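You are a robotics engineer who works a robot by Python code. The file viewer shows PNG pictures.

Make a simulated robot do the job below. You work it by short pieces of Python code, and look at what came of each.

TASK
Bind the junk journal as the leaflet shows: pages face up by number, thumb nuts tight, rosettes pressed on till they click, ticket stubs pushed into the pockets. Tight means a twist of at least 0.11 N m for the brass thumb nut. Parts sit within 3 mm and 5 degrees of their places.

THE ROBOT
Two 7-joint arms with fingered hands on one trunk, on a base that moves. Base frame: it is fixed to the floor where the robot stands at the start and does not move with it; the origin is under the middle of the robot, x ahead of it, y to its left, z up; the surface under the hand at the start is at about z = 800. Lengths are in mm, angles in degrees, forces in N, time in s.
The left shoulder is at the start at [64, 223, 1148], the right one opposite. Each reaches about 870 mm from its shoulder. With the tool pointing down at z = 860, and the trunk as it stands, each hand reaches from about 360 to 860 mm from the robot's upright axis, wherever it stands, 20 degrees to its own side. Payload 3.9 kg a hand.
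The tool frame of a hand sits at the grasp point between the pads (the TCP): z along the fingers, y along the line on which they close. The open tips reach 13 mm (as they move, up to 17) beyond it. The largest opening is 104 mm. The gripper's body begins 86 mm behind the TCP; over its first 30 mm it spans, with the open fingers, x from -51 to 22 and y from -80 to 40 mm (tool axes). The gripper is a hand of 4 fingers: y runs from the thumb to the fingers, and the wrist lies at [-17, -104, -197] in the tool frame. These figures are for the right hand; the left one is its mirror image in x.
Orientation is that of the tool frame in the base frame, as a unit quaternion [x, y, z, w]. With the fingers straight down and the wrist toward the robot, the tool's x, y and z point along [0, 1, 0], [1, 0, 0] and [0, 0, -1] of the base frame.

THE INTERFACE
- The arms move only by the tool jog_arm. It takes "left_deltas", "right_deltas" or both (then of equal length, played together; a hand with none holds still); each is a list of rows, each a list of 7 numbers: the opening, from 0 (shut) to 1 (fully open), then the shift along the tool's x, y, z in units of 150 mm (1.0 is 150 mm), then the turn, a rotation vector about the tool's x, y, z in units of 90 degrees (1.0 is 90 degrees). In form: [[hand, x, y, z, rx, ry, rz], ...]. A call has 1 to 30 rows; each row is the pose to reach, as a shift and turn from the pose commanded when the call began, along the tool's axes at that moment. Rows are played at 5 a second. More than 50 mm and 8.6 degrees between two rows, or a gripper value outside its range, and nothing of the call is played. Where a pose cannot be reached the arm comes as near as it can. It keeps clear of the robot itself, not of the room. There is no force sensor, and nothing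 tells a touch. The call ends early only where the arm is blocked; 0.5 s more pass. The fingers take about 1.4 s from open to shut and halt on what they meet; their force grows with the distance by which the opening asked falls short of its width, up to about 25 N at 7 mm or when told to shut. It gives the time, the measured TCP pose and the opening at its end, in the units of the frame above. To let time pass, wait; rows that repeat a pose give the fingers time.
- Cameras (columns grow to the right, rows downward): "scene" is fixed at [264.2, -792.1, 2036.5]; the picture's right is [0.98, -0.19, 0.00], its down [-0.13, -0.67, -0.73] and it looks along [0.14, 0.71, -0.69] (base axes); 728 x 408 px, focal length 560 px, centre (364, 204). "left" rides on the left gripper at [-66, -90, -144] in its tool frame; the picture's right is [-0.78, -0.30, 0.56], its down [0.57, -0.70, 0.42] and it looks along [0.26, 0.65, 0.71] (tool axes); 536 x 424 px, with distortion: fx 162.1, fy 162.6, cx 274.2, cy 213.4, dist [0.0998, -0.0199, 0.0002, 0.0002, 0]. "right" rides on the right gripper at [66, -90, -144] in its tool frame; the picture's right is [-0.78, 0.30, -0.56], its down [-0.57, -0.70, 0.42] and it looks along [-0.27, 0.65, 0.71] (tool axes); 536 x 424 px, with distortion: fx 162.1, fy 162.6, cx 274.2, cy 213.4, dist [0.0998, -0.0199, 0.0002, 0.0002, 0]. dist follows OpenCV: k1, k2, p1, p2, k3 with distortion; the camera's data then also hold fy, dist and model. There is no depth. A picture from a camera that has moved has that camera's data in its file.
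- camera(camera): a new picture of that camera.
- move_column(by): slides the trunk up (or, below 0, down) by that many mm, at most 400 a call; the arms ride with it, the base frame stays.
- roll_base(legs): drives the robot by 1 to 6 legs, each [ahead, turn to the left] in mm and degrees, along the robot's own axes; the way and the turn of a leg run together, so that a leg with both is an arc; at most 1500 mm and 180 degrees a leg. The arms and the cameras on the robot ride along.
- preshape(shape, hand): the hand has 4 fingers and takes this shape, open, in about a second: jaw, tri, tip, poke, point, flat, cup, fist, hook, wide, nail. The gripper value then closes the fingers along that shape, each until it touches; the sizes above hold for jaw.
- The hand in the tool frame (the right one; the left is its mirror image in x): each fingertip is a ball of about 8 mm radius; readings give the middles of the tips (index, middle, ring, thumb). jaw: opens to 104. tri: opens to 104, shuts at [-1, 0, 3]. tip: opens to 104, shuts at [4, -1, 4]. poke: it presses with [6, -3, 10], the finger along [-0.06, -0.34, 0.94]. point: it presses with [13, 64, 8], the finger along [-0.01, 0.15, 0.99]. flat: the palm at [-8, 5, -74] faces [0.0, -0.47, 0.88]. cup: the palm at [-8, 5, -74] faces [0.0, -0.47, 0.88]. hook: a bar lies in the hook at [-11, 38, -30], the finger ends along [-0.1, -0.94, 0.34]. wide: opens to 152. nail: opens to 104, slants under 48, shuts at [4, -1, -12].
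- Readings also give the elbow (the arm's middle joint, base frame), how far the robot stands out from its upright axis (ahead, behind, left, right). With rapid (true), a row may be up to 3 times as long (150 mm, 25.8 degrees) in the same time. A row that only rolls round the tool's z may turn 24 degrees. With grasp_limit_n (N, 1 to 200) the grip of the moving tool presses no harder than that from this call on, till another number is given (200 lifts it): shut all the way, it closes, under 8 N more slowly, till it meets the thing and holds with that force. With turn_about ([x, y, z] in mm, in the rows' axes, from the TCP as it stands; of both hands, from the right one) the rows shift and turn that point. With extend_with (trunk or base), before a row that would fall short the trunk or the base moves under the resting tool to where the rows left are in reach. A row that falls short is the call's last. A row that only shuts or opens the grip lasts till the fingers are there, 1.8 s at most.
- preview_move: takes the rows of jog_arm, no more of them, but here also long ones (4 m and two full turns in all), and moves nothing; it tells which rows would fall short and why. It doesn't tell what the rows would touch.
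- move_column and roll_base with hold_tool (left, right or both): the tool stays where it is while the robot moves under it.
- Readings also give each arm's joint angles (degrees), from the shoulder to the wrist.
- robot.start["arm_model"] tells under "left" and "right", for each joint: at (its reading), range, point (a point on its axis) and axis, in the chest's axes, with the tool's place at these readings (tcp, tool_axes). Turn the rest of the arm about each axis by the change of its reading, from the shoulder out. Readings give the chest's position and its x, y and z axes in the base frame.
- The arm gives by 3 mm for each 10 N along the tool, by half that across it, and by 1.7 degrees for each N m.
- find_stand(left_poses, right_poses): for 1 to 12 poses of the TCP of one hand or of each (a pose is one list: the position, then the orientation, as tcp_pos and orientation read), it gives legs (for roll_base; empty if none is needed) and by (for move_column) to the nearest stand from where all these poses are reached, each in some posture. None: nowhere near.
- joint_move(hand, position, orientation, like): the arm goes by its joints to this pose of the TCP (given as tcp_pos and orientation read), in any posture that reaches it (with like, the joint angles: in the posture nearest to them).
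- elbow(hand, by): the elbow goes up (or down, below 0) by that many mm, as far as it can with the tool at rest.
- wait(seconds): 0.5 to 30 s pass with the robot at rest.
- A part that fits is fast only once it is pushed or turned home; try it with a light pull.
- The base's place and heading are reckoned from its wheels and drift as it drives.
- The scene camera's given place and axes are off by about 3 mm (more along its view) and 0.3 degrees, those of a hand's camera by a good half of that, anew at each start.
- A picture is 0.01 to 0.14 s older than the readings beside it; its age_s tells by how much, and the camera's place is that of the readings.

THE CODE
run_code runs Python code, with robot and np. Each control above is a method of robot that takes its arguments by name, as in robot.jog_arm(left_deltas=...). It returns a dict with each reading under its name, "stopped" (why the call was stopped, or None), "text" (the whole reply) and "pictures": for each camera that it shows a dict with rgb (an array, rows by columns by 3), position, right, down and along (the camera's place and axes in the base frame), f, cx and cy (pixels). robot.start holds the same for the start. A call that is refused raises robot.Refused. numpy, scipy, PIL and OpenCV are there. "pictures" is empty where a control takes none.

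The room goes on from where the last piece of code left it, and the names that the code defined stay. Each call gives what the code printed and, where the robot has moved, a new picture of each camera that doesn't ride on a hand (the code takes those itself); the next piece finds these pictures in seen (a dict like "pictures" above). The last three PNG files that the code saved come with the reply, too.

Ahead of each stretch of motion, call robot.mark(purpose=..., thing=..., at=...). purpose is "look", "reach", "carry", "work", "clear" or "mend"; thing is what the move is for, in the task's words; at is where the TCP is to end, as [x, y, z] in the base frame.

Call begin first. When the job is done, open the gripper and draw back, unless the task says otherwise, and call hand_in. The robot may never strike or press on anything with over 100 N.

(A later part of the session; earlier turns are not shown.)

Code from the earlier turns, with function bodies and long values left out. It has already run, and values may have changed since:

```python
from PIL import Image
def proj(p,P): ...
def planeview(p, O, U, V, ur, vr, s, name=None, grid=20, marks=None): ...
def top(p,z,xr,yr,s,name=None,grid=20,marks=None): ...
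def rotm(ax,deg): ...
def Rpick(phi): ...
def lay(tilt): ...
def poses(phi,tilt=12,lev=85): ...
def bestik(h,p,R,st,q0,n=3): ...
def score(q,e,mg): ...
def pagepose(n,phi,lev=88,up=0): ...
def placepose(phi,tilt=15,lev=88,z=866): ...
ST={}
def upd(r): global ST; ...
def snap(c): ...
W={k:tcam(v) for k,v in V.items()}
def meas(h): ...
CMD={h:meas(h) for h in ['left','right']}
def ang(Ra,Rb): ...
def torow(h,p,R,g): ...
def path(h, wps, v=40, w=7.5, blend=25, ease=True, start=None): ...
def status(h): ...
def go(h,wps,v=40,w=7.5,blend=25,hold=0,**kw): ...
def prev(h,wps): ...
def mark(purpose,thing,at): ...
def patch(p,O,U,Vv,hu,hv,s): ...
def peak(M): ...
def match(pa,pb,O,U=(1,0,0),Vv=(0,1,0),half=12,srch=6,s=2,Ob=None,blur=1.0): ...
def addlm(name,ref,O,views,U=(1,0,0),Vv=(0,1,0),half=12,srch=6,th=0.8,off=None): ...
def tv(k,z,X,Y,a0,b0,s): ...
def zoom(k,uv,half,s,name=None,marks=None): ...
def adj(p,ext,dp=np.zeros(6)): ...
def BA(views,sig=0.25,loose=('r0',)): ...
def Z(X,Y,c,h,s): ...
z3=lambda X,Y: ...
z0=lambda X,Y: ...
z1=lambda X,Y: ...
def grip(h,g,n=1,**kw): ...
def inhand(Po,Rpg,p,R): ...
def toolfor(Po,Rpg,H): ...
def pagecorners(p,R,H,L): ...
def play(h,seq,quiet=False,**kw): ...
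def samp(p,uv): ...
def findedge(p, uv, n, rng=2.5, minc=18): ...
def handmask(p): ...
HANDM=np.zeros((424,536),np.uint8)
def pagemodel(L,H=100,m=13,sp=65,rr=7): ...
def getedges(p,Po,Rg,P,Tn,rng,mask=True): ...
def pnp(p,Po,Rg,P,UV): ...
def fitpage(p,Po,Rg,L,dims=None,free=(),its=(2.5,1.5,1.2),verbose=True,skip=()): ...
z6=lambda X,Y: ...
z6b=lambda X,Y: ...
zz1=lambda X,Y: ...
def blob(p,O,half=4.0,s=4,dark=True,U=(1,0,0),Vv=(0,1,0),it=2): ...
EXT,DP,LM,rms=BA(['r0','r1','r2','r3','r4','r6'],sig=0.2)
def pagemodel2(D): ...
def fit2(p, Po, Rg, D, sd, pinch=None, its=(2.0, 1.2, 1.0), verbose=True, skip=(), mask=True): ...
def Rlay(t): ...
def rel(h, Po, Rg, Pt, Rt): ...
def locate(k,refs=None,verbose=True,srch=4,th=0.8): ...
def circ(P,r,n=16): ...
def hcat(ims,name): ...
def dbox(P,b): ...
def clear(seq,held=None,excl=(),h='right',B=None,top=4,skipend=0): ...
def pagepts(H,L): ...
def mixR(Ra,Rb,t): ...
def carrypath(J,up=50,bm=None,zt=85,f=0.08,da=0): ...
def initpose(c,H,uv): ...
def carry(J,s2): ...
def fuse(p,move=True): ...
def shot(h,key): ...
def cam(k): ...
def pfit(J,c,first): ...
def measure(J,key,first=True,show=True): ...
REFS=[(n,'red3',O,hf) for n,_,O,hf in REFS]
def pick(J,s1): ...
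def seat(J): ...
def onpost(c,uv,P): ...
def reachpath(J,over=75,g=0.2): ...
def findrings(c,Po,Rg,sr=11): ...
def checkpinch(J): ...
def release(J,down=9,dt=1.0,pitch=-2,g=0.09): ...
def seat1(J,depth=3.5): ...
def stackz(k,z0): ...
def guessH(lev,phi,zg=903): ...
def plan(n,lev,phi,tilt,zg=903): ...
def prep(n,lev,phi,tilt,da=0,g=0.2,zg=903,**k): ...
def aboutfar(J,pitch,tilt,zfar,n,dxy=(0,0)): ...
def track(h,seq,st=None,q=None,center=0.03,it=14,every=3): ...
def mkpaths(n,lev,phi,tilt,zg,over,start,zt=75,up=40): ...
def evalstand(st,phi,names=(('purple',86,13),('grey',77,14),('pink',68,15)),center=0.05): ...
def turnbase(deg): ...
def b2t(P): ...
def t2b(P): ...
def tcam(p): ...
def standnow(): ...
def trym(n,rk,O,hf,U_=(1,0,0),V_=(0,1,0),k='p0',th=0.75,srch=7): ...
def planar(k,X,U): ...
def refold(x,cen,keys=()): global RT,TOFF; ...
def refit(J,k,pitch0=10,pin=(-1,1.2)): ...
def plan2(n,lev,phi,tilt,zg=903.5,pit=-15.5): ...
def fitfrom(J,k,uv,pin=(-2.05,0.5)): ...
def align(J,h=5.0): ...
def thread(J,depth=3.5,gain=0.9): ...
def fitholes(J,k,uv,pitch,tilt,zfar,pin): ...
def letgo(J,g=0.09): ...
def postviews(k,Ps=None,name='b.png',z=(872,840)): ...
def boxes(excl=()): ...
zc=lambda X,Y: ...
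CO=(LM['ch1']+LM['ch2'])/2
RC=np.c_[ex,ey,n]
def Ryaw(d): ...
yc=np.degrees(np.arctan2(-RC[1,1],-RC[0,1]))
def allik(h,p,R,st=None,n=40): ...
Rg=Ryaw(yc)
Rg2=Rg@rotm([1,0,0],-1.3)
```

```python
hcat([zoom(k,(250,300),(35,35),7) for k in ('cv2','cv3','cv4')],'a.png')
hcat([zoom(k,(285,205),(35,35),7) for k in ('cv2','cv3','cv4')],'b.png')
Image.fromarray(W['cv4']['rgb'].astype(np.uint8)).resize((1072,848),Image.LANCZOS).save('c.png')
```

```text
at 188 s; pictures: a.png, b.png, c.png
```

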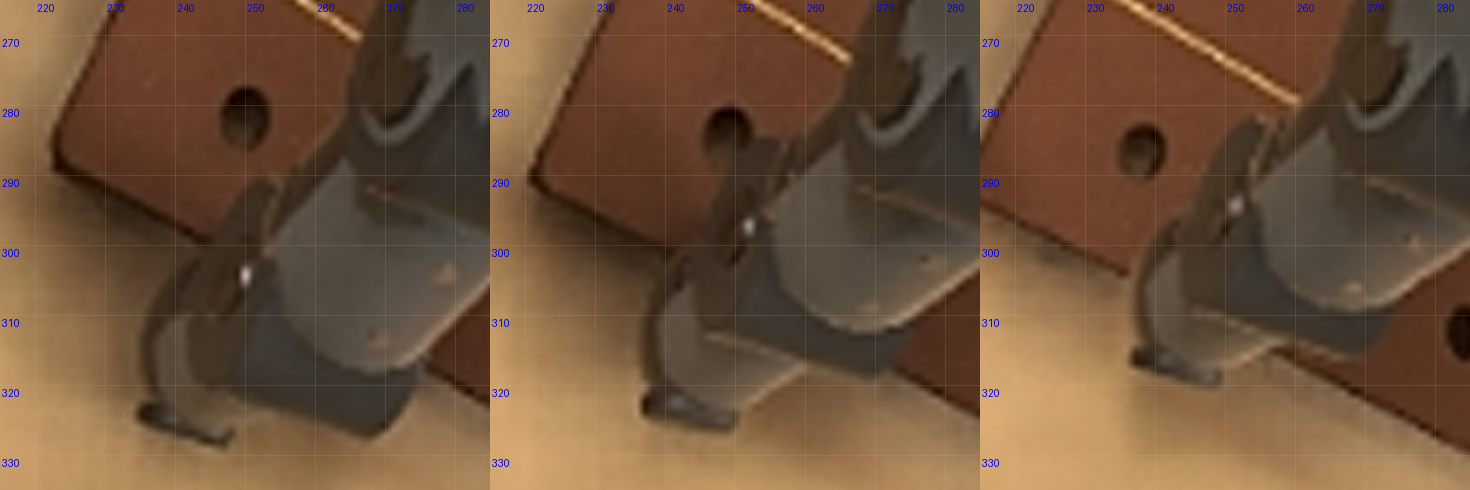

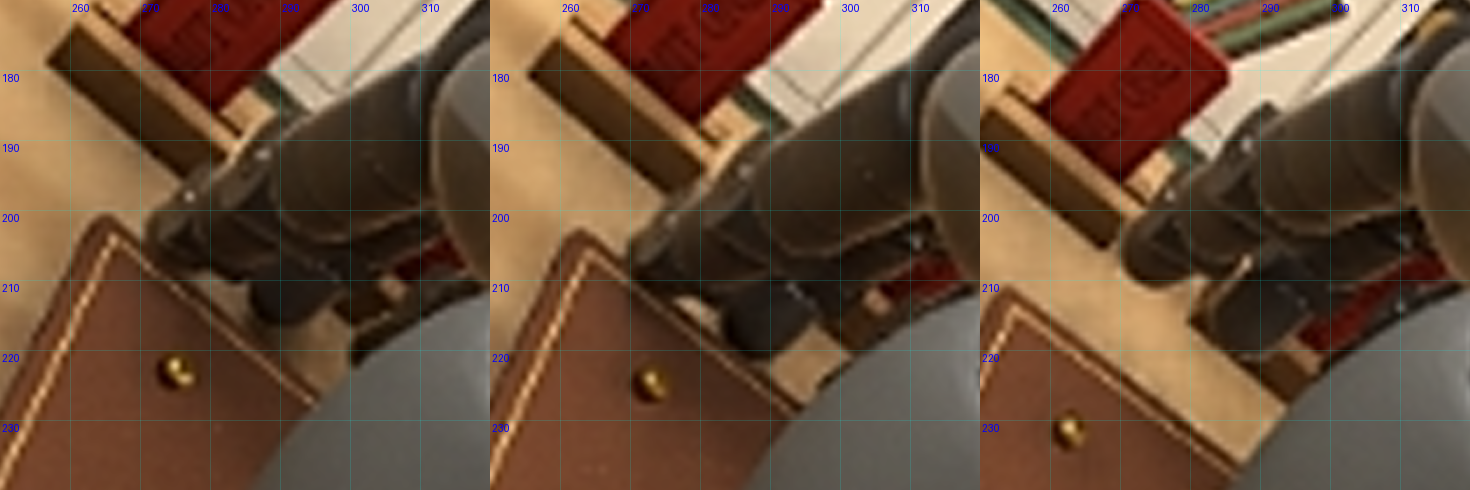

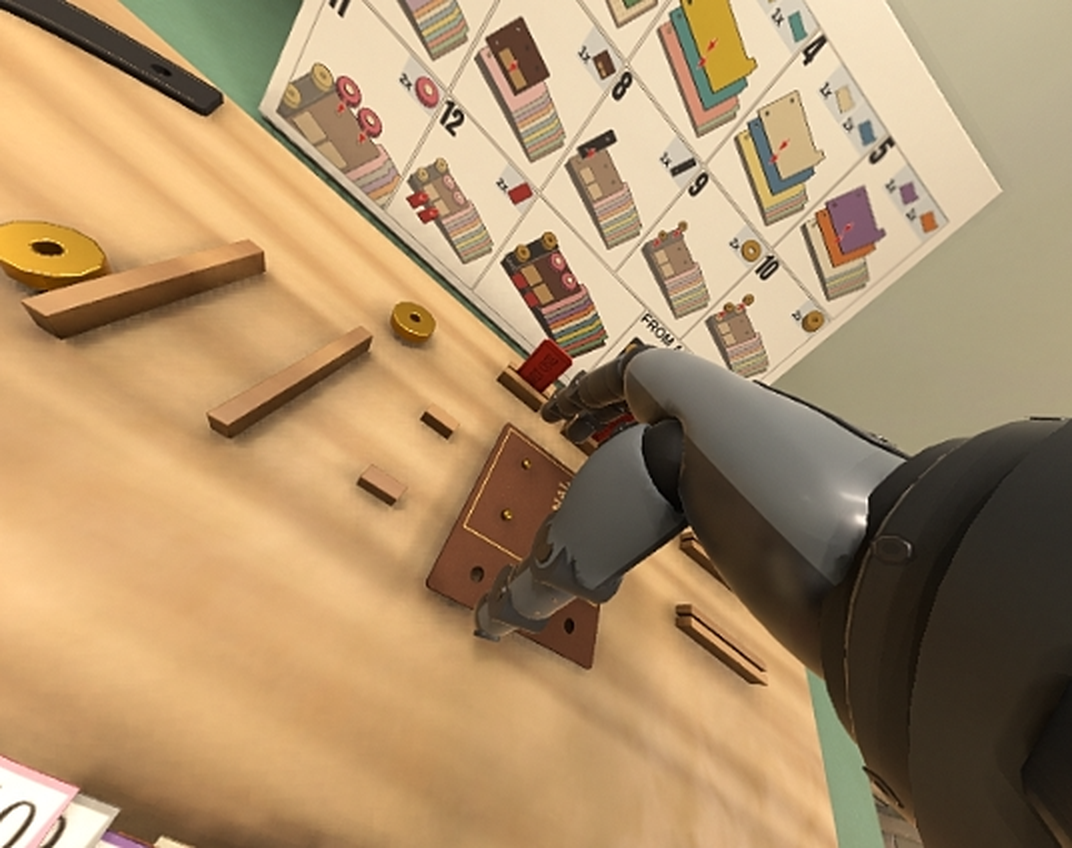

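```python
FIX=[r for r in REFS if r[0] in('blk','rail','rail2')]
c0=locate('cv0')
FIX2=[('blk','cv0',[607.5,170,821.5],14),('blk2','cv0',[659,170,821.5],14),('rail','cv0',[594,233,821.5],7),('railb','cv0',[670,233,821.5],8),('rail2','cv0',[594,293,821.5],7),('rail2b','cv0',[670,294,821.5],8),('nut2','cv0',[705.6,223.3,822.9],14),('rack','cv0',[719,158,823],9)]
for k in ('cv1','cv2','cv3','cv4'):
    c=locate(k,FIX2,th=0.7); print(k,c['tcp'],W[k]['cmd'][0])
```

```text
locate [ 0.34 -1.13  0.63 -0.04 -0.01 -0.  ] {'ch1': (0.26, 0.11), 'cc': (0.02, -4.65), 'gold': (-0.39, -0.52)}
locate [-0.41 -0.85  0.39 -0.08  0.   -0.  ] {'blk': (0.04, -0.02), 'blk2': (0.02, -0.09), 'rail': (-0.29, 0.01), 'railb': (0.06, 0.03), 'rail2b': (0.02, 0.37), 'nut2': (-0.07, 0.03), 'rack': (0.16, -0.09)}
cv1 [637.73 102.41 842.62] [637.8 103.2 842. ]
locate [ 0.15 -1.11  0.14 -0.07  0.    0.12] {'blk': (0.04, -0.22), 'blk2': (0.2, -0.22), 'rail': (-0.68, 0.09), 'railb': (0.06, 0.06), 'rail2b': (-0.04, 0.64), 'nut2': (-0.04, -0.11), 'rack': (-0.01, 0.31)}
cv2 [638.4  102.19 823.59] [637.8 103.2 823.8]
locate [ 0.31 -1.55  0.78 -0.08 -0.    0.1 ] {'blk': (0.08, -0.19), 'blk2': (0.26, -0.16), 'rail': (-0.61, 0.05), 'railb': (0.01, 0.06), 'rail2b': (-0.06, 0.51), 'nut2': (0.02, -0.08), 'rack': (0.01, 0.27)}
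cv3 [639.47 102.34 826.59] [637.8 103.2 823.8]
locate [ 0.99 -0.72  1.16 -0.07 -0.03 -0.05] {'blk': (0.07, -0.05), 'blk2': (0.07, -0.08), 'rail': (-0.21, -0.03), 'railb': (0.04, 0.03), 'rail2b': (0.01, 0.37), 'nut2': (-0.08, 0.06), 'rack': (0.22, -0.05)}
cv4 [636.88 102.55 852.48] [637.  103.2 852. ]
at 188 s; pictures: none, as the robot has not moved
```

```python
ims=[]
for k in ('cv1','cv2','cv3','cv4'):
    ims.append(planeview(cam(k),CO,RC[:,0],RC[:,1],(65,-65),(-100,25),4,None,10))
hcat(ims[:2],'a.png'); hcat(ims[2:],'b.png')
```

```text
at 188 s; pictures: a.png, b.png
```

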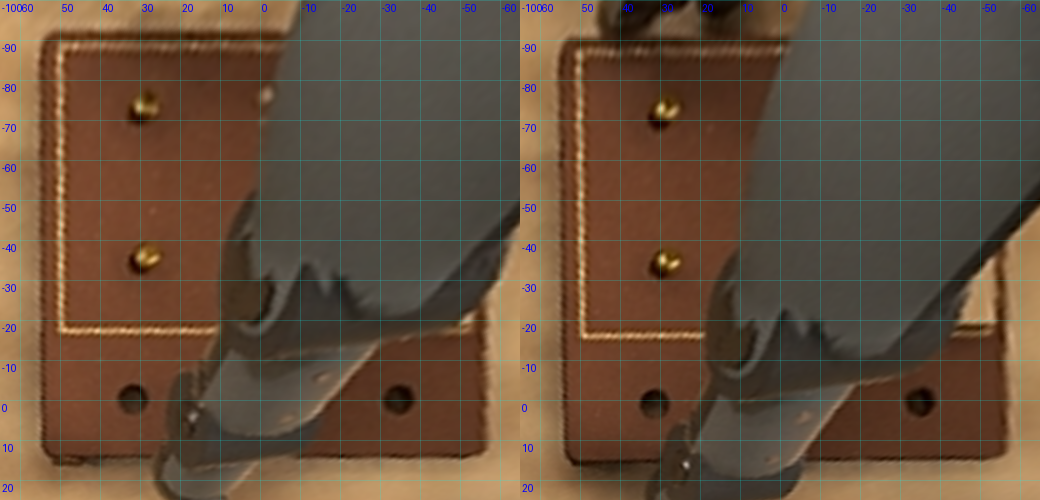

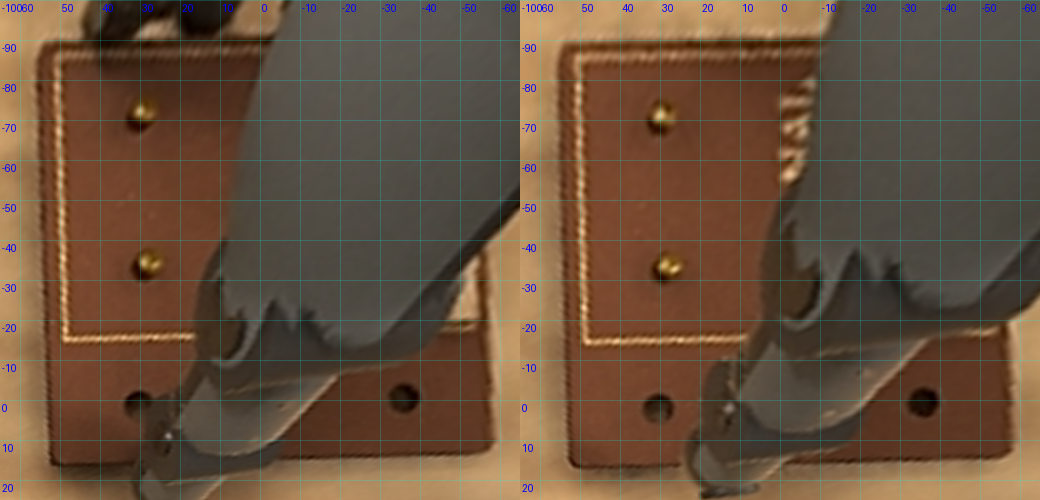

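```python
TIPS={'cv1':[[12.1,58.0,3.2],[-11.2,59.4,4.2],[-36.0,61.0,-0.1],[-0.4,-61.2,1.5]],'cv2':[[12.5,61.1,2.6],[-11.1,63.7,1.6],[-34.5,64.0,-0.5],[-0.5,-63.8,-0.4]],'cv3':[[12.3,53.5,4.0],[-10.5,56.5,4.0],[-33.7,51.9,-0.4],[-1.5,-61.9,-0.7]],'cv4':[[12.0,56.9,2.4],[-10.5,56.5,4.0],[-35.4,57.1,0.6],[0.1,-57.6,0.5]]}
def ballmarks(k,tips,r=8):
    c=cam(k); M=[]
    for t in tips:
        X=c['tcp']+c['R']@np.array(t); d=X-c['position']; d/=np.linalg.norm(d); u=np.cross(d,[0,0,1]); u/=np.linalg.norm(u); v=np.cross(d,u)
        th=np.linspace(0,2*np.pi,24,endpoint=False)
        M+=list(proj(c,X+r*(np.cos(th)[:,None]*u+np.sin(th)[:,None]*v)))+[proj(c,X)]
    return M
hcat([zoom(k,(250,305),(30,30),8,marks=ballmarks(k,TIPS[k])) for k in ('cv2','cv3','cv4')],'a.png')
hcat([zoom(k,(285,210),(30,30),8,marks=ballmarks(k,TIPS[k])) for k in ('cv2','cv3','cv4')],'b.png')
for k in TIPS:
    c=cam(k); print(k,[(np.round(RC.T@(c['tcp']+c['R']@np.array(t)-CO),1)).tolist() for t in TIPS[k]],[round((c['tcp']+c['R']@np.array(t))[2],1) for t in TIPS[k]])
print(EXT)
```

```text
cv1 [[38.2, -98.5, 15.3], [14.9, -99.8, 16.4], [-9.5, -101.4, 22.9], [26.6, 20.7, 20.4]] [np.float64(839.2), np.float64(838.3), np.float64(842.7), np.float64(841.3)]
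cv2 [[36.9, -102.0, -1.9], [13.5, -104.5, 1.2], [-9.7, -104.8, 5.4], [24.5, 22.9, 2.1]] [np.float64(822.1), np.float64(823.1), np.float64(825.2), np.float64(822.8)]
cv3 [[36.9, -95.6, -0.1], [14.1, -98.5, 1.9], [-8.6, -93.8, 8.3], [23.9, 19.9, 5.2]] [np.float64(823.8), np.float64(823.8), np.float64(828.0), np.float64(826.0)]
cv4 [[39.3, -96.8, 27.2], [16.8, -96.3, 27.6], [-7.7, -96.8, 33.2], [28.2, 17.7, 29.8]] [np.float64(851.2), np.float64(849.6), np.float64(853.0), np.float64(850.9)]
[ 0.62 -0.01  1.52 -0.1   0.21 -0.1 ]
at 188 s; pictures: a.png, b.png
```

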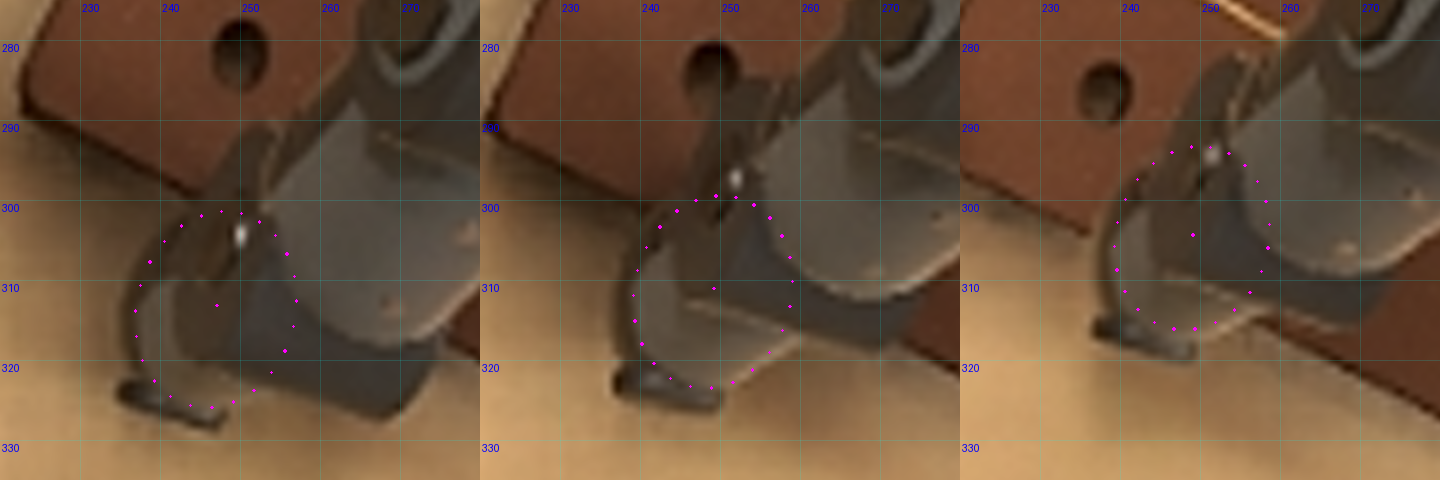

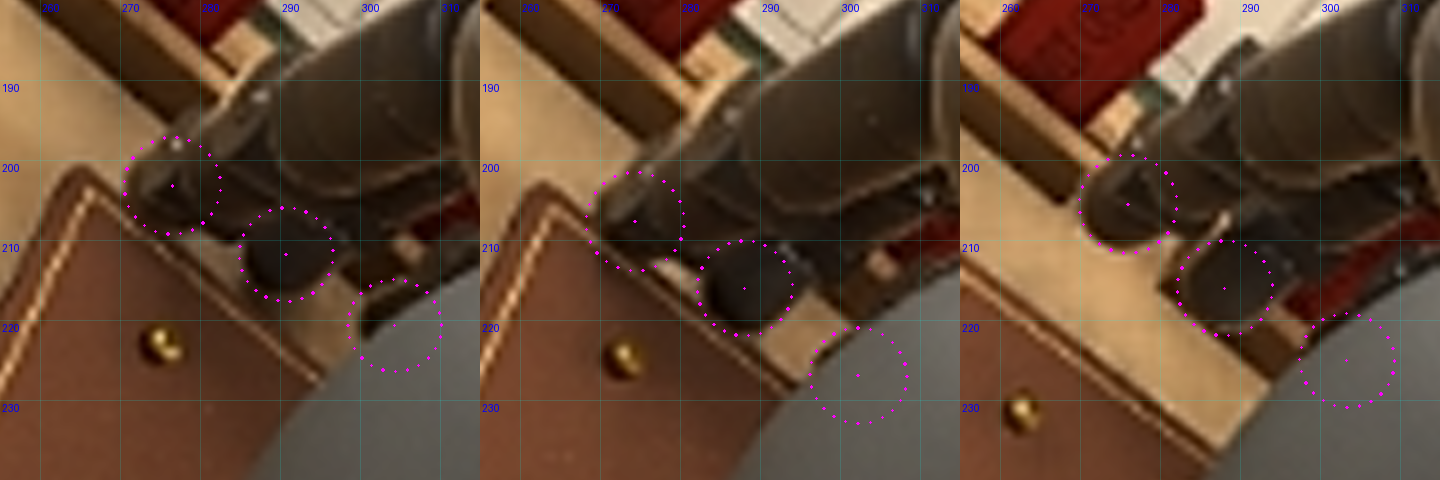

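```python
CO2=CO+RC@np.array([-1.75,1.15,0]); CO2[2]=CO[2]-0.15
RC2=RC@rotm([0,0,1],1.46); yc2=yc+1.46
planeview(cam('cv4'),CO2,RC2[:,0],RC2[:,1],(65,-65),(-100,25),6,'b.png',10,marks=[(33,0),(-33,0),(55.5,14),(55.5,-92),(-55.5,14)])
pc2=CO2+RC2@np.array([36.5,-39,0]); print(pc2)
Rg3=Ryaw(yc2)@rotm([1,0,0],-1.6)
mark('mend','front cover',[pc2[0],pc2[1],822.5])
go('right',[([pc2[0],pc2[1],840],Rg3,0.75),([pc2[0],pc2[1],822.4],Rg3,0.75)],v=8,blend=4,hold=1)
TIPS['cv5']=ST['right_fingertips']; print(TIPS['cv5'])
shot('right','cv5'); c=locate('cv5',FIX2,th=0.7); print(c['tcp'])
print([(np.round(RC2.T@(c['tcp']+c['R']@np.array(t)-CO2),1)).tolist() for t in TIPS['cv5']],[round((c['tcp']+c['R']@np.array(t))[2],1) for t in TIPS['cv5']])
zoom('cv5',(265,265),(70,80),6,'a.png',marks=ballmarks('cv5',TIPS['cv5']))
planeview(c,CO2,RC2[:,0],RC2[:,1],(65,-65),(-110,35),6,'c.png',10,marks=[(33,0),(-33,0),(55.5,14),(55.5,-92),(-55.5,14)])
```

```text
[633.67 112.91 822.79]
right tcp [633.19 113.31 822.9 ] meas-cmd [-0.47  0.41  0.5 ] rot [-0.05  0.1  -0.48] gap 112.8 q [  99.   29. -106.   85. -118.   44. -100.] chest z 1147.2 t 189.8
[[13.1, 64.7, -0.3], [-11.1, 64.5, 1.1], [-35.1, 64.6, -2.7], [0.4, -65.2, -0.7]]
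locate [ 0.29 -1.13  0.16 -0.06  0.02  0.09] {'blk': (0.77, -0.18), 'blk2': (0.56, -0.14), 'rail': (-0.05, 0.04), 'railb': (0.43, 0.0), 'rail2b': (-0.16, 0.87), 'nut2': (0.01, 0.08), 'rack': (-0.01, 0.51)}
[633.24 111.75 822.78]
[[48.1, -103.2, -0.4], [23.9, -102.9, 0.4], [0.4, -102.9, 6.4], [36.2, 26.7, 0.3]] [np.float64(824.7), np.float64(823.3), np.float64(827.2), np.float64(821.9)]
at 190 s; pictures: scene, b.png, a.png, c.png
```

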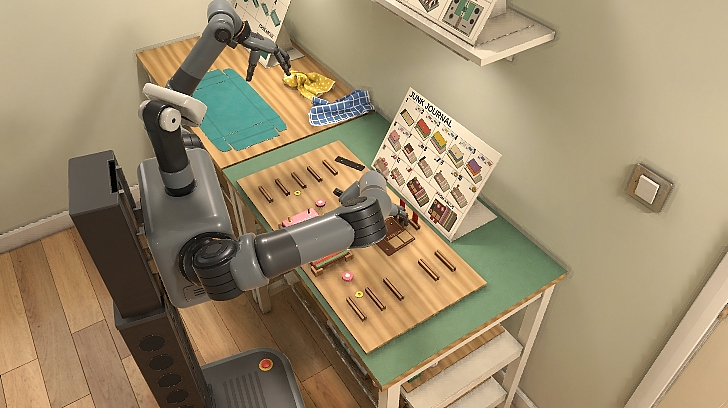

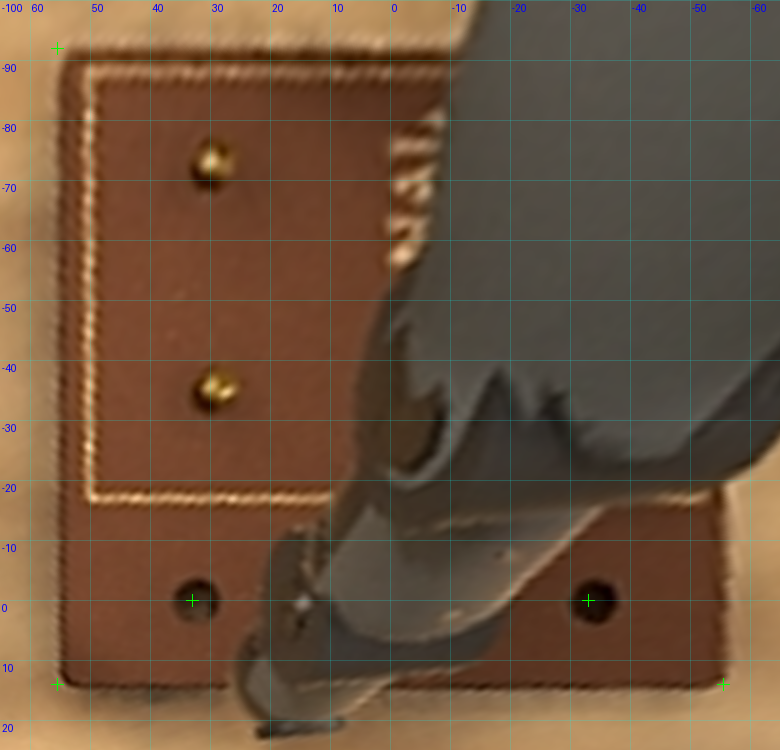

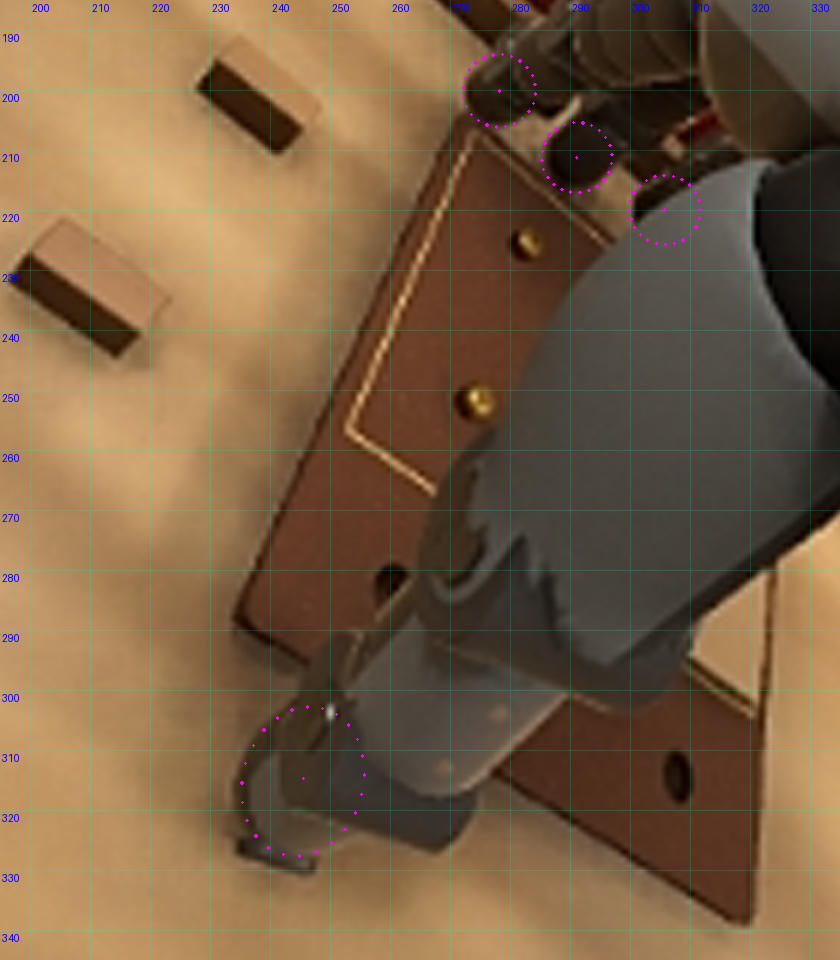

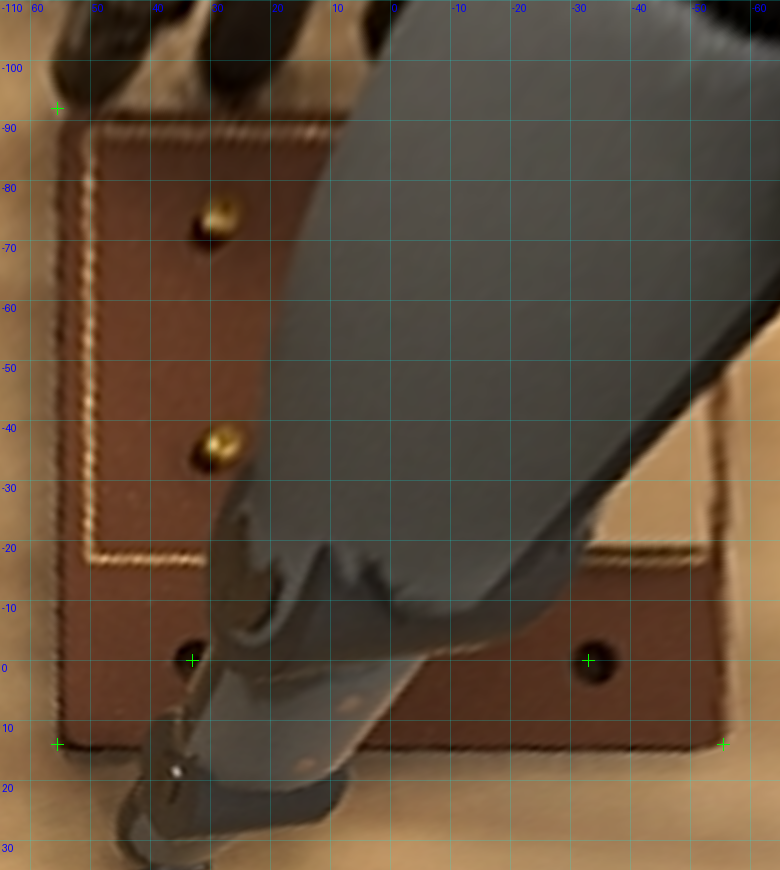

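```python
play('right',[(CMD['right'][0]+[0,0,-0.6],Rg3,0.715),(CMD['right'][0]+[0,0,-0.6],Rg3,0.685),(CMD['right'][0]+[0,0,-0.6],Rg3,0.685)],grasp_limit_n=7)
TIPS['cv6']=ST['right_fingertips']; print(TIPS['cv6'])
shot('right','cv6'); c=locate('cv6',FIX2,th=0.7); print(c['tcp'])
print([(np.round(RC2.T@(c['tcp']+c['R']@np.array(t)-CO2),1)).tolist() for t in TIPS['cv6']],[round((c['tcp']+c['R']@np.array(t))[2],1) for t in TIPS['cv6']])
zoom('cv6',(265,265),(70,80),6,'a.png',marks=ballmarks('cv6',TIPS['cv6']))
planeview(c,CO2,RC2[:,0],RC2[:,1],(65,-65),(-110,35),6,'c.png',10,marks=[(33,0),(-33,0),(55.5,14),(55.5,-92),(-55.5,14)])
```

```text
right tcp [635.65 114.77 824.3 ] meas-cmd [1.99 1.87 2.5 ] rot [ 0.09 -0.08 -0.33] gap 103.0 q [  99.   29. -106.   85. -118.   44. -100.] chest z 1147.2 t 191.3
[[11.8, 58.7, 3.5], [-10.7, 60.6, 3.6], [-35.0, 57.7, -0.8], [-0.6, -61.6, 0.9]]
locate [-0.56 -1.31  0.01 -0.07  0.04  0.05] {'blk': (0.8, -0.11), 'blk2': (0.48, -0.19), 'rail': (-0.06, -0.01), 'railb': (0.06, 0.28), 'rail2b': (-0.16, 0.82), 'nut2': (0.01, 0.04), 'rack': (0.04, 0.53)}
[633.99 112.15 823.91]
[[47.0, -98.1, -2.8], [24.6, -99.9, -0.9], [0.8, -96.8, 5.6], [35.4, 22.3, -0.2]] [np.float64(822.0), np.float64(822.0), np.float64(826.3), np.float64(821.3)]
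at 191 s; pictures: scene, a.png, c.png
```

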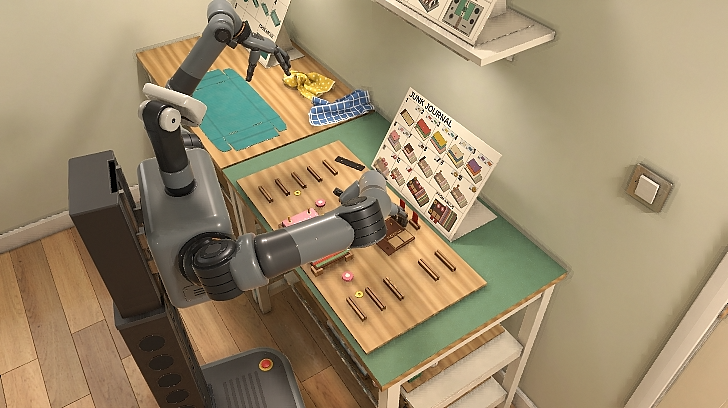

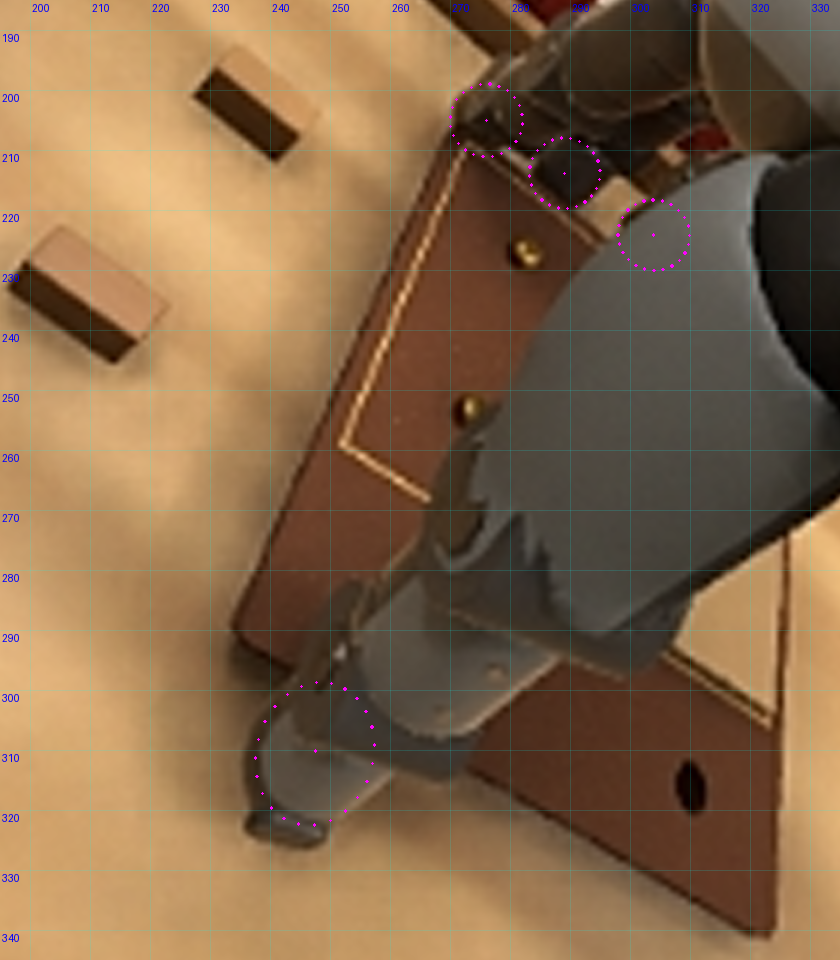

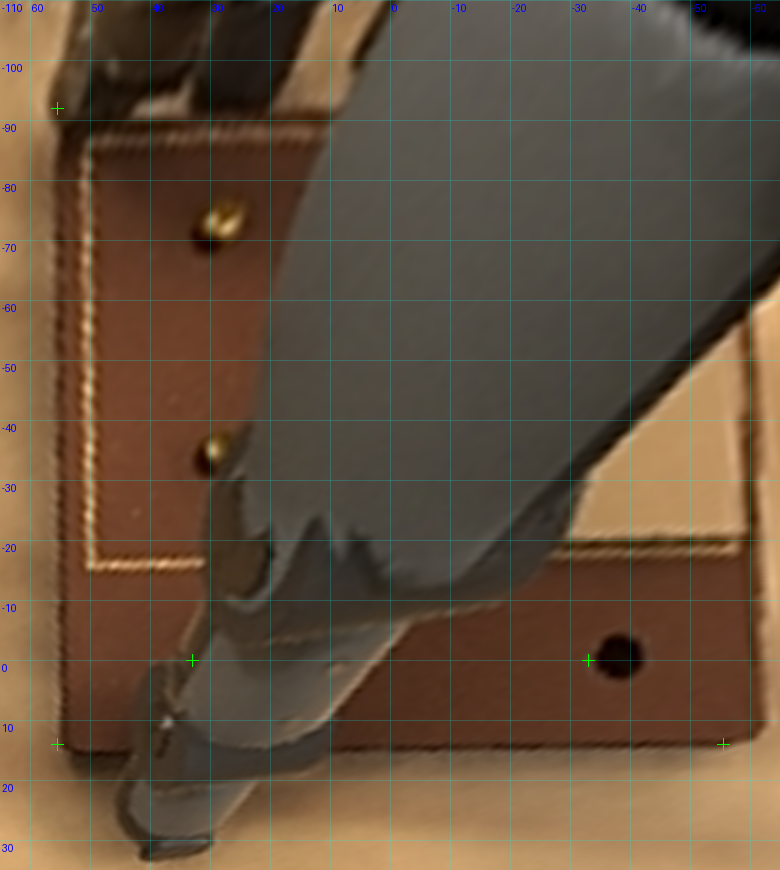

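```python
mark('carry','front cover',[476,232.7,858])
p0=CMD['right'][0]
go('right',[(p0+[-1,3,12],Rg3,0.685),(p0+[-4,8,30],Rg3,0.685)],v=7,blend=4)
TIPS['cv7']=ST['right_fingertips']; print(TIPS['cv7'])
shot('right','cv7')
zoom('cv7',(275,265),(70,90),6,'a.png',marks=ballmarks('cv7',TIPS['cv7']))
```

```text
right tcp [628.97 121.82 852.3 ] meas-cmd [-0.7   0.92  0.5 ] rot [-0.21  0.13 -0.23] gap 97.1 q [ 102.   30. -104.   87. -115.   46. -102.] chest z 1147.2 t 192.9
[[12.0, 57.7, 3.2], [-10.7, 60.6, 3.6], [-34.9, 60.0, 0.0], [0.2, -60.3, 0.6]]
at 193 s; pictures: scene, a.png
```

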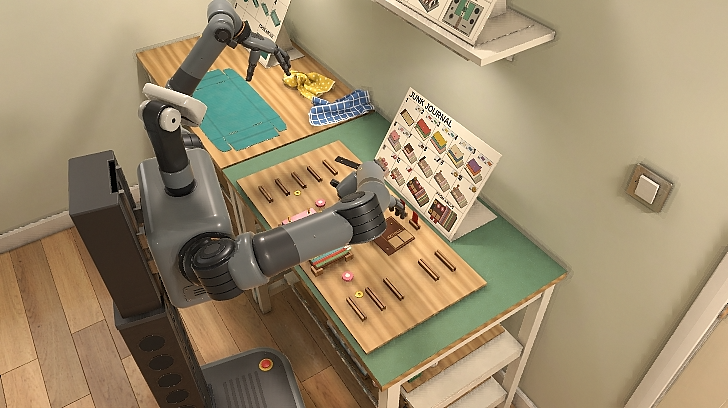

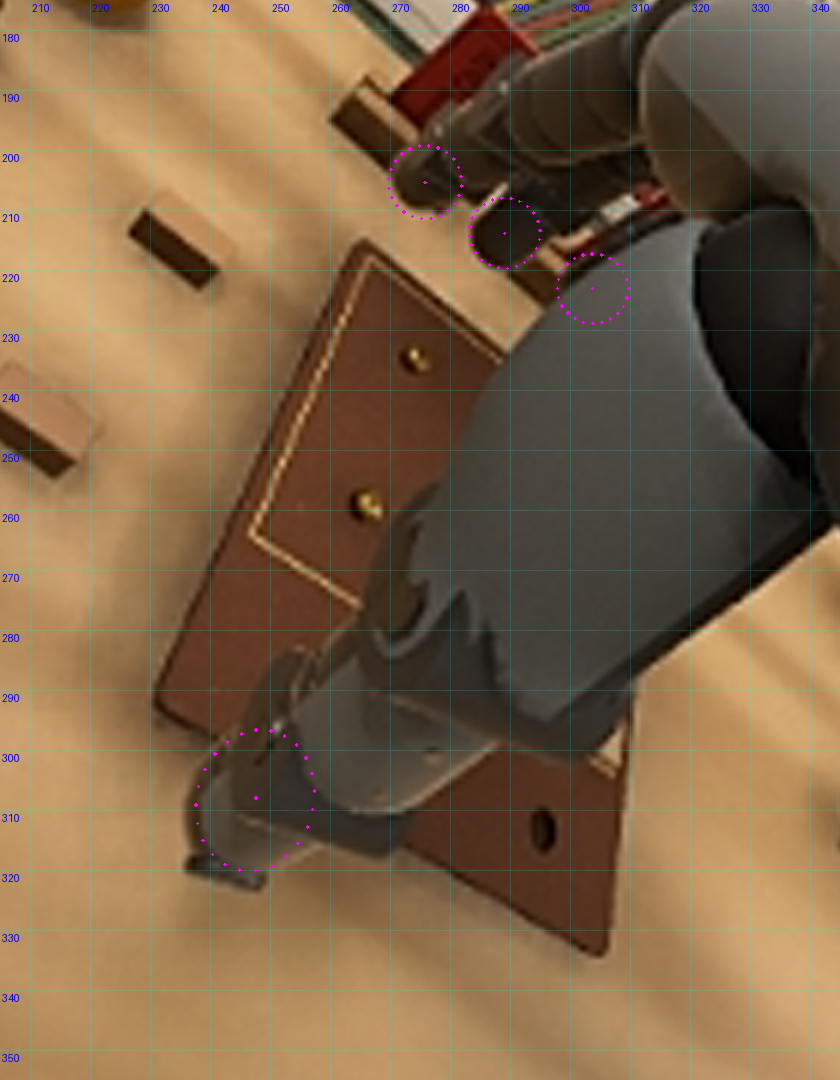

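```python
c=locate('cv7',FIX2,th=0.7)
planeview(c,CO2,RC2[:,0],RC2[:,1],(75,-65),(-110,35),6,'c.png',10,marks=[(33,0),(-33,0),(55.5,14),(55.5,-92),(-55.5,14)])
Image.fromarray(W['cv7']['rgb'].astype(np.uint8)).resize((1072,848),Image.LANCZOS).save('a.png')
print([k for k in W])
```

```text
locate [ 0.06 -0.95  0.96 -0.04  0.02 -0.07] {'blk': (0.51, 0.02), 'blk2': (0.26, -0.02), 'rail': (-0.02, -0.28), 'railb': (-0.07, -0.04), 'rail2': (0.01, -0.04), 'rail2b': (-0.29, 0.13), 'nut2': (-0.03, 0.1), 'rack': (0.38, 0.1)}
['r1', 'l1', 's1', 'r0', 'l0', 's0', 'r2', 'r3', 'r4', 'r5', 'r6', 'r7', 'r8', 'r9', 'r10', 'red0', 'red1', 'red2', 'red3', 'red4', 'red5', 'teal1', 'teal2', 'teal3', 'teal4', 'teal5', 'tap1', 'yellow1', 'yellow2', 'yellow3', 'yellow4', 'yellow5', 'blue1', 'blue2', 'blue4', 'blue5', 'cream1', 'cream2', 'cream4', 'cream5', 'orange1', 'orange2', 'orange4', 'orange4b', 'orange4c', 'orange5', 'p0', 'lp0', 'purple1', 'purple2', 'purple3', 'purple4', 'purple4b', 'purple4c', 'purple5', 'grey1', 'grey2', 'grey3', 'grey4', 'grey4b', 'grey4c', 'grey4d', 'grey5', 'sc9', 'pink0', 'pink1', 'pink2', 'pink3', 'pink4', 'pink5', 'cv0', 'cv0b', 's_cv', 'cv1', 'cv2', 'cv3', 'cv4', 'cv5', 'cv6', 'cv7']
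at 193 s; pictures: c.png, a.png
```

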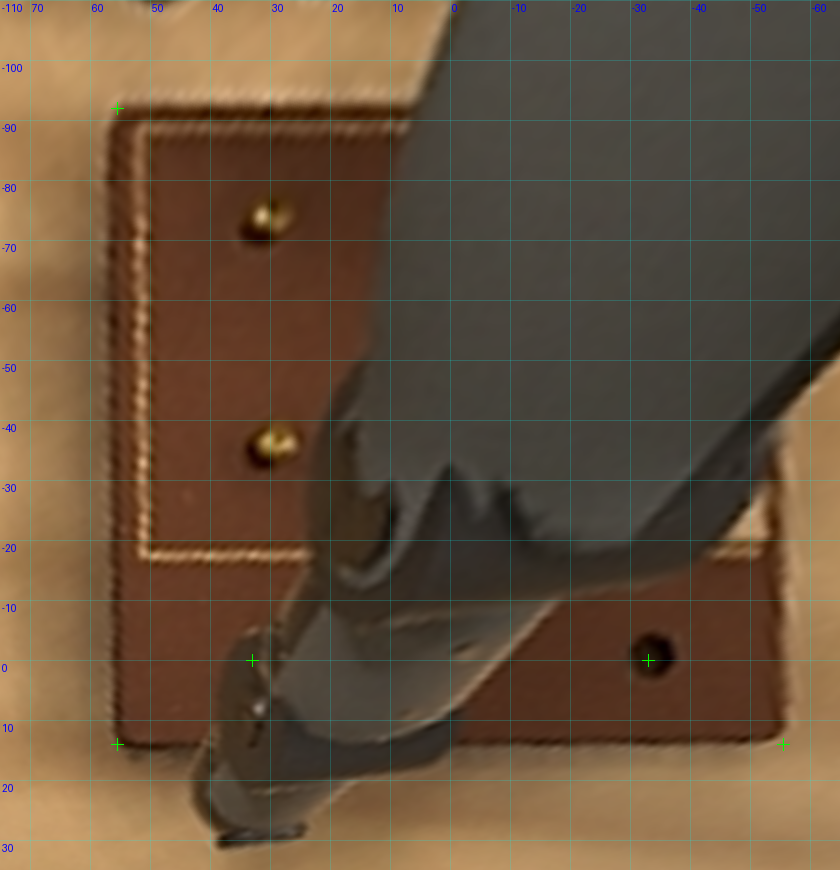

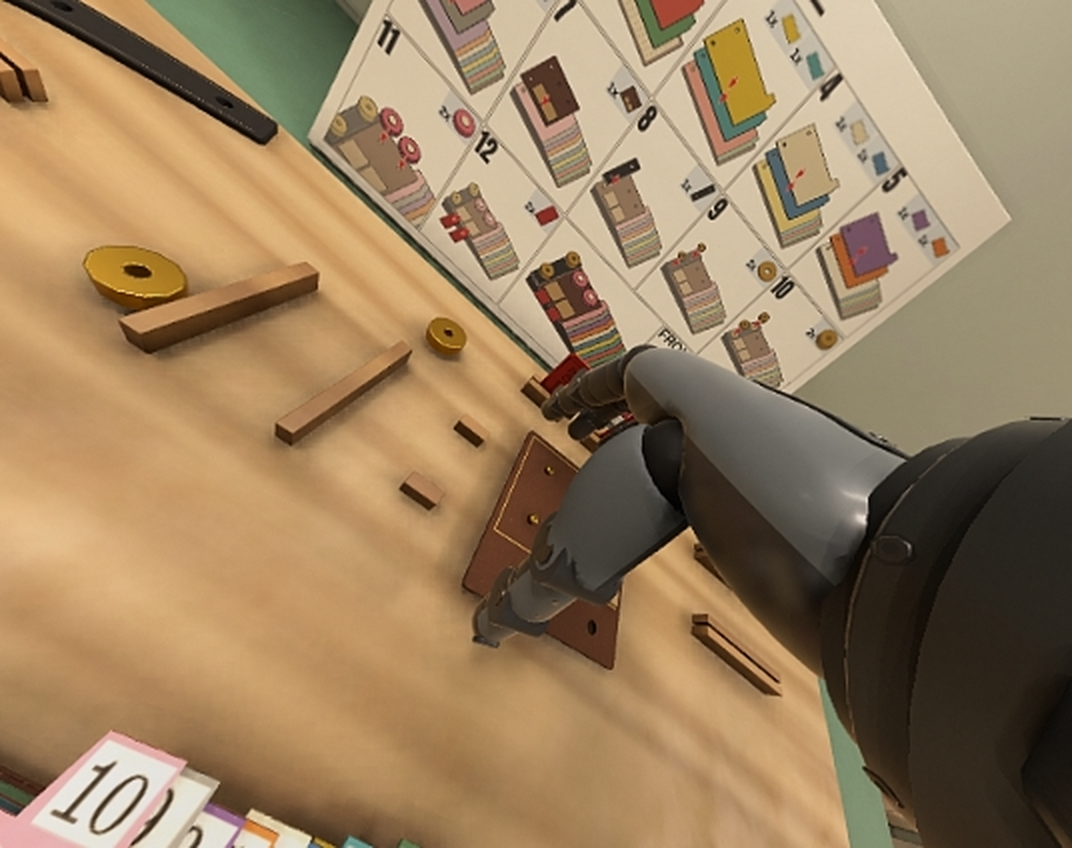

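```python
ims=[]
for k in W:
    c=W[k] if 'hand' not in W[k] else cam(k)
    X=np.array([630,125,821.]); d=X-c['position']; 
    try: uv=proj(c,X)
    except: continue
    if d@c['along']>0 and 10<uv[0]<c['rgb'].shape[1]-10 and 10<uv[1]<c['rgb'].shape[0]-10:
        print(k,np.round(-d),'elev',np.degrees(np.arctan2(-d[2],np.hypot(d[0],d[1]))).round(),uv.round(), HANDM[int(uv[1]),int(uv[0])] if c['rgb'].shape[1]==536 else '')
```

```text
r1 [-169.  177.  391.] elev 58.0 [265. 286.] 0
s1 [-688. -958. 1216.] elev 46.0 [380. 228.] 
r0 [-215. -207.  391.] elev 53.0 [ 23. 165.] 0
l0 [-206.  181.  475.] elev 60.0 [362. 203.] 1
s0 [-688. -958. 1216.] elev 46.0 [380. 228.] 
r2 [-90. -17. 352.] elev 75.0 [207. 273.] 0
r3 [ -13. -214.  310.] elev 55.0 [ 72. 280.] 0
r4 [ -11. -214.  236.] elev 48.0 [ 24. 260.] 0
r5 [ -12. -214.  237.] elev 48.0 [ 24. 261.] 0
r6 [ -0.  34. 181.] elev 79.0 [337.  11.] 0
r7 [ -3.  64. 160.] elev 68.0 [419.  75.] 0
r8 [ -3.  62. 152.] elev 68.0 [422.  73.] 0
r9 [ -2.  63. 150.] elev 67.0 [421.  81.] 0
r10 [ 39.  45. 174.] elev 71.0 [349. 129.] 0
red0 [-63. 316. 239.] elev 37.0 [473. 391.] 1
red1 [-62. 316. 238.] elev 36.0 [473. 392.] 1
red2 [ -4.  71. 179.] elev 68.0 [401.  69.] 0
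red3 [ -5.  71. 168.] elev 67.0 [406.  72.] 0
red4 [ -3.  69. 159.] elev 67.0 [409.  73.] 0
red5 [ 39.  56. 185.] elev 70.0 [341. 122.] 0
teal1 [ -66. -225.  239.] elev 46.0 [ 75. 220.] 0
teal2 [ -6.  71. 181.] elev 69.0 [402.  67.] 0
teal3 [  0.  67. 164.] elev 68.0 [403.  72.] 0
teal4 [  1.  65. 158.] elev 68.0 [405.  74.] 0
teal5 [ 43.  50. 184.] elev 70.0 [337. 123.] 0
tap1 [-109.  122.  221.] elev 54.0 [380. 159.] 0
yellow1 [-184.  325.  235.] elev 32.0 [406. 291.] 1
yellow2 [ -5.  89. 179.] elev 64.0 [411.  88.] 0
yellow3 [ -3.  87. 162.] elev 62.0 [425.  94.] 0
yellow4 [ -2.  86. 154.] elev 61.0 [432.  97.] 0
yellow5 [ 37.  78. 184.] elev 65.0 [357. 137.] 0
blue1 [-188. -227.  238.] elev 39.0 [144. 162.] 0
blue2 [ -3.  75. 181.] elev 67.0 [400.  77.] 0
blue4 [ -4.  75. 161.] elev 65.0 [414.  88.] 0
blue5 [ 33.  63. 194.] elev 70.0 [345. 131.] 0
cream1 [-244.  319.  239.] elev 31.0 [392. 262.] 1
cream2 [ -1.  91. 178.] elev 63.0 [411.  99.] 0
cream4 [ -2.  93. 157.] elev 59.0 [428. 109.] 0
cream5 [ 37.  85. 188.] elev 64.0 [356. 145.] 0
orange1 [-123.  322.  239.] elev 35.0 [406. 327.] 1
orange2 [ -1.  99. 177.] elev 61.0 [418. 105.] 0
orange4 [ -0.  97. 157.] elev 58.0 [421. 113.] 0
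orange4b [ -2.  95. 154.] elev 58.0 [423. 110.] 0
orange4c [-22.  99. 179.] elev 61.0 [398. 124.] 0
orange5 [ 15.  91. 218.] elev 67.0 [341. 153.] 0
p0 [-241. -202.  310.] elev 45.0 [188. 185.] 0
lp0 [-204.  404.  475.] elev 46.0 [462. 131.] 0
purple1 [-244. -229.  242.] elev 36.0 [173. 154.] 0
purple2 [ -1.  85. 179.] elev 65.0 [413.  82.] 0
purple3 [  1.  90. 164.] elev 61.0 [416.  85.] 0
purple4 [  1.  90. 156.] elev 60.0 [422.  87.] 0
purple4b [-17.  90. 175.] elev 62.0 [404. 101.] 0
purple4c [-33.  89. 187.] elev 63.0 [391. 106.] 0
purple5 [  6.  73. 230.] elev 72.0 [338. 143.] 0
grey1 [-339.  308.  211.] elev 25.0 [393. 256.] 1
grey2 [-31. 103. 219.] elev 64.0 [384. 110.] 0
grey3 [-14.  89. 175.] elev 63.0 [428.  94.] 0
grey4 [-11.  88. 168.] elev 62.0 [431.  99.] 0
grey4b [-29.  86. 186.] elev 64.0 [418. 116.] 0
grey4c [-31.  89. 190.] elev 64.0 [414. 129.] 0
grey4d [-50.  88. 204.] elev 64.0 [398. 136.] 0
grey5 [ -8.  73. 239.] elev 73.0 [347. 166.] 0
sc9 [-696. -956. 1216.] elev 46.0 [379. 228.] 
pink0 [-305. -230.  251.] elev 33.0 [181. 132.] 0
pink1 [-305. -230.  251.] elev 33.0 [181. 132.] 0
pink2 [ 10.  94. 182.] elev 62.0 [405. 109.] 0
pink3 [  8. 118. 157.] elev 53.0 [392. 110.] 0
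pink4 [  8. 118. 148.] elev 51.0 [397. 115.] 0
pink5 [-12.  74. 232.] elev 72.0 [293. 142.] 0
cv0 [-86.  34. 198.] elev 65.0 [230. 251.] 0
cv0b [-87.  35. 198.] elev 65.0 [231. 251.] 0
s_cv [-696. -956. 1216.] elev 46.0 [379. 228.] 
cv1 [-85.  37. 165.] elev 61.0 [242. 245.] 0
cv2 [-87.  36. 144.] elev 57.0 [250. 241.] 0
cv3 [-87.  36. 147.] elev 58.0 [248. 242.] 0
cv4 [-89.  36. 173.] elev 61.0 [239. 248.] 0
cv5 [-95.  43. 143.] elev 54.0 [259. 242.] 1
cv6 [-94.  43. 144.] elev 54.0 [259. 243.] 1
cv7 [-99.  52. 173.] elev 57.0 [253. 251.] 0
at 193 s; pictures: none, as the robot has not moved
```

```python
def zz(k,X,h=(34,26),s=9):
    c=cam(k); return zoom(k,proj(c,np.array(X,float)),h,s)
hcat([zz(k,[625,120,821],(45,45),6) for k in ('pink4','tap1','cv1')],'a.png')
hcat([zz(k,[610,100,819],(30,30),8) for k in ('p0','purple1','pink1')],'b.png')
hcat([zz(k,[585,120,819],(20,20),12) for k in ('pink4','tap1','cv1')],'c.png')
```

```text
at 193 s; pictures: a.png, b.png, c.png
```

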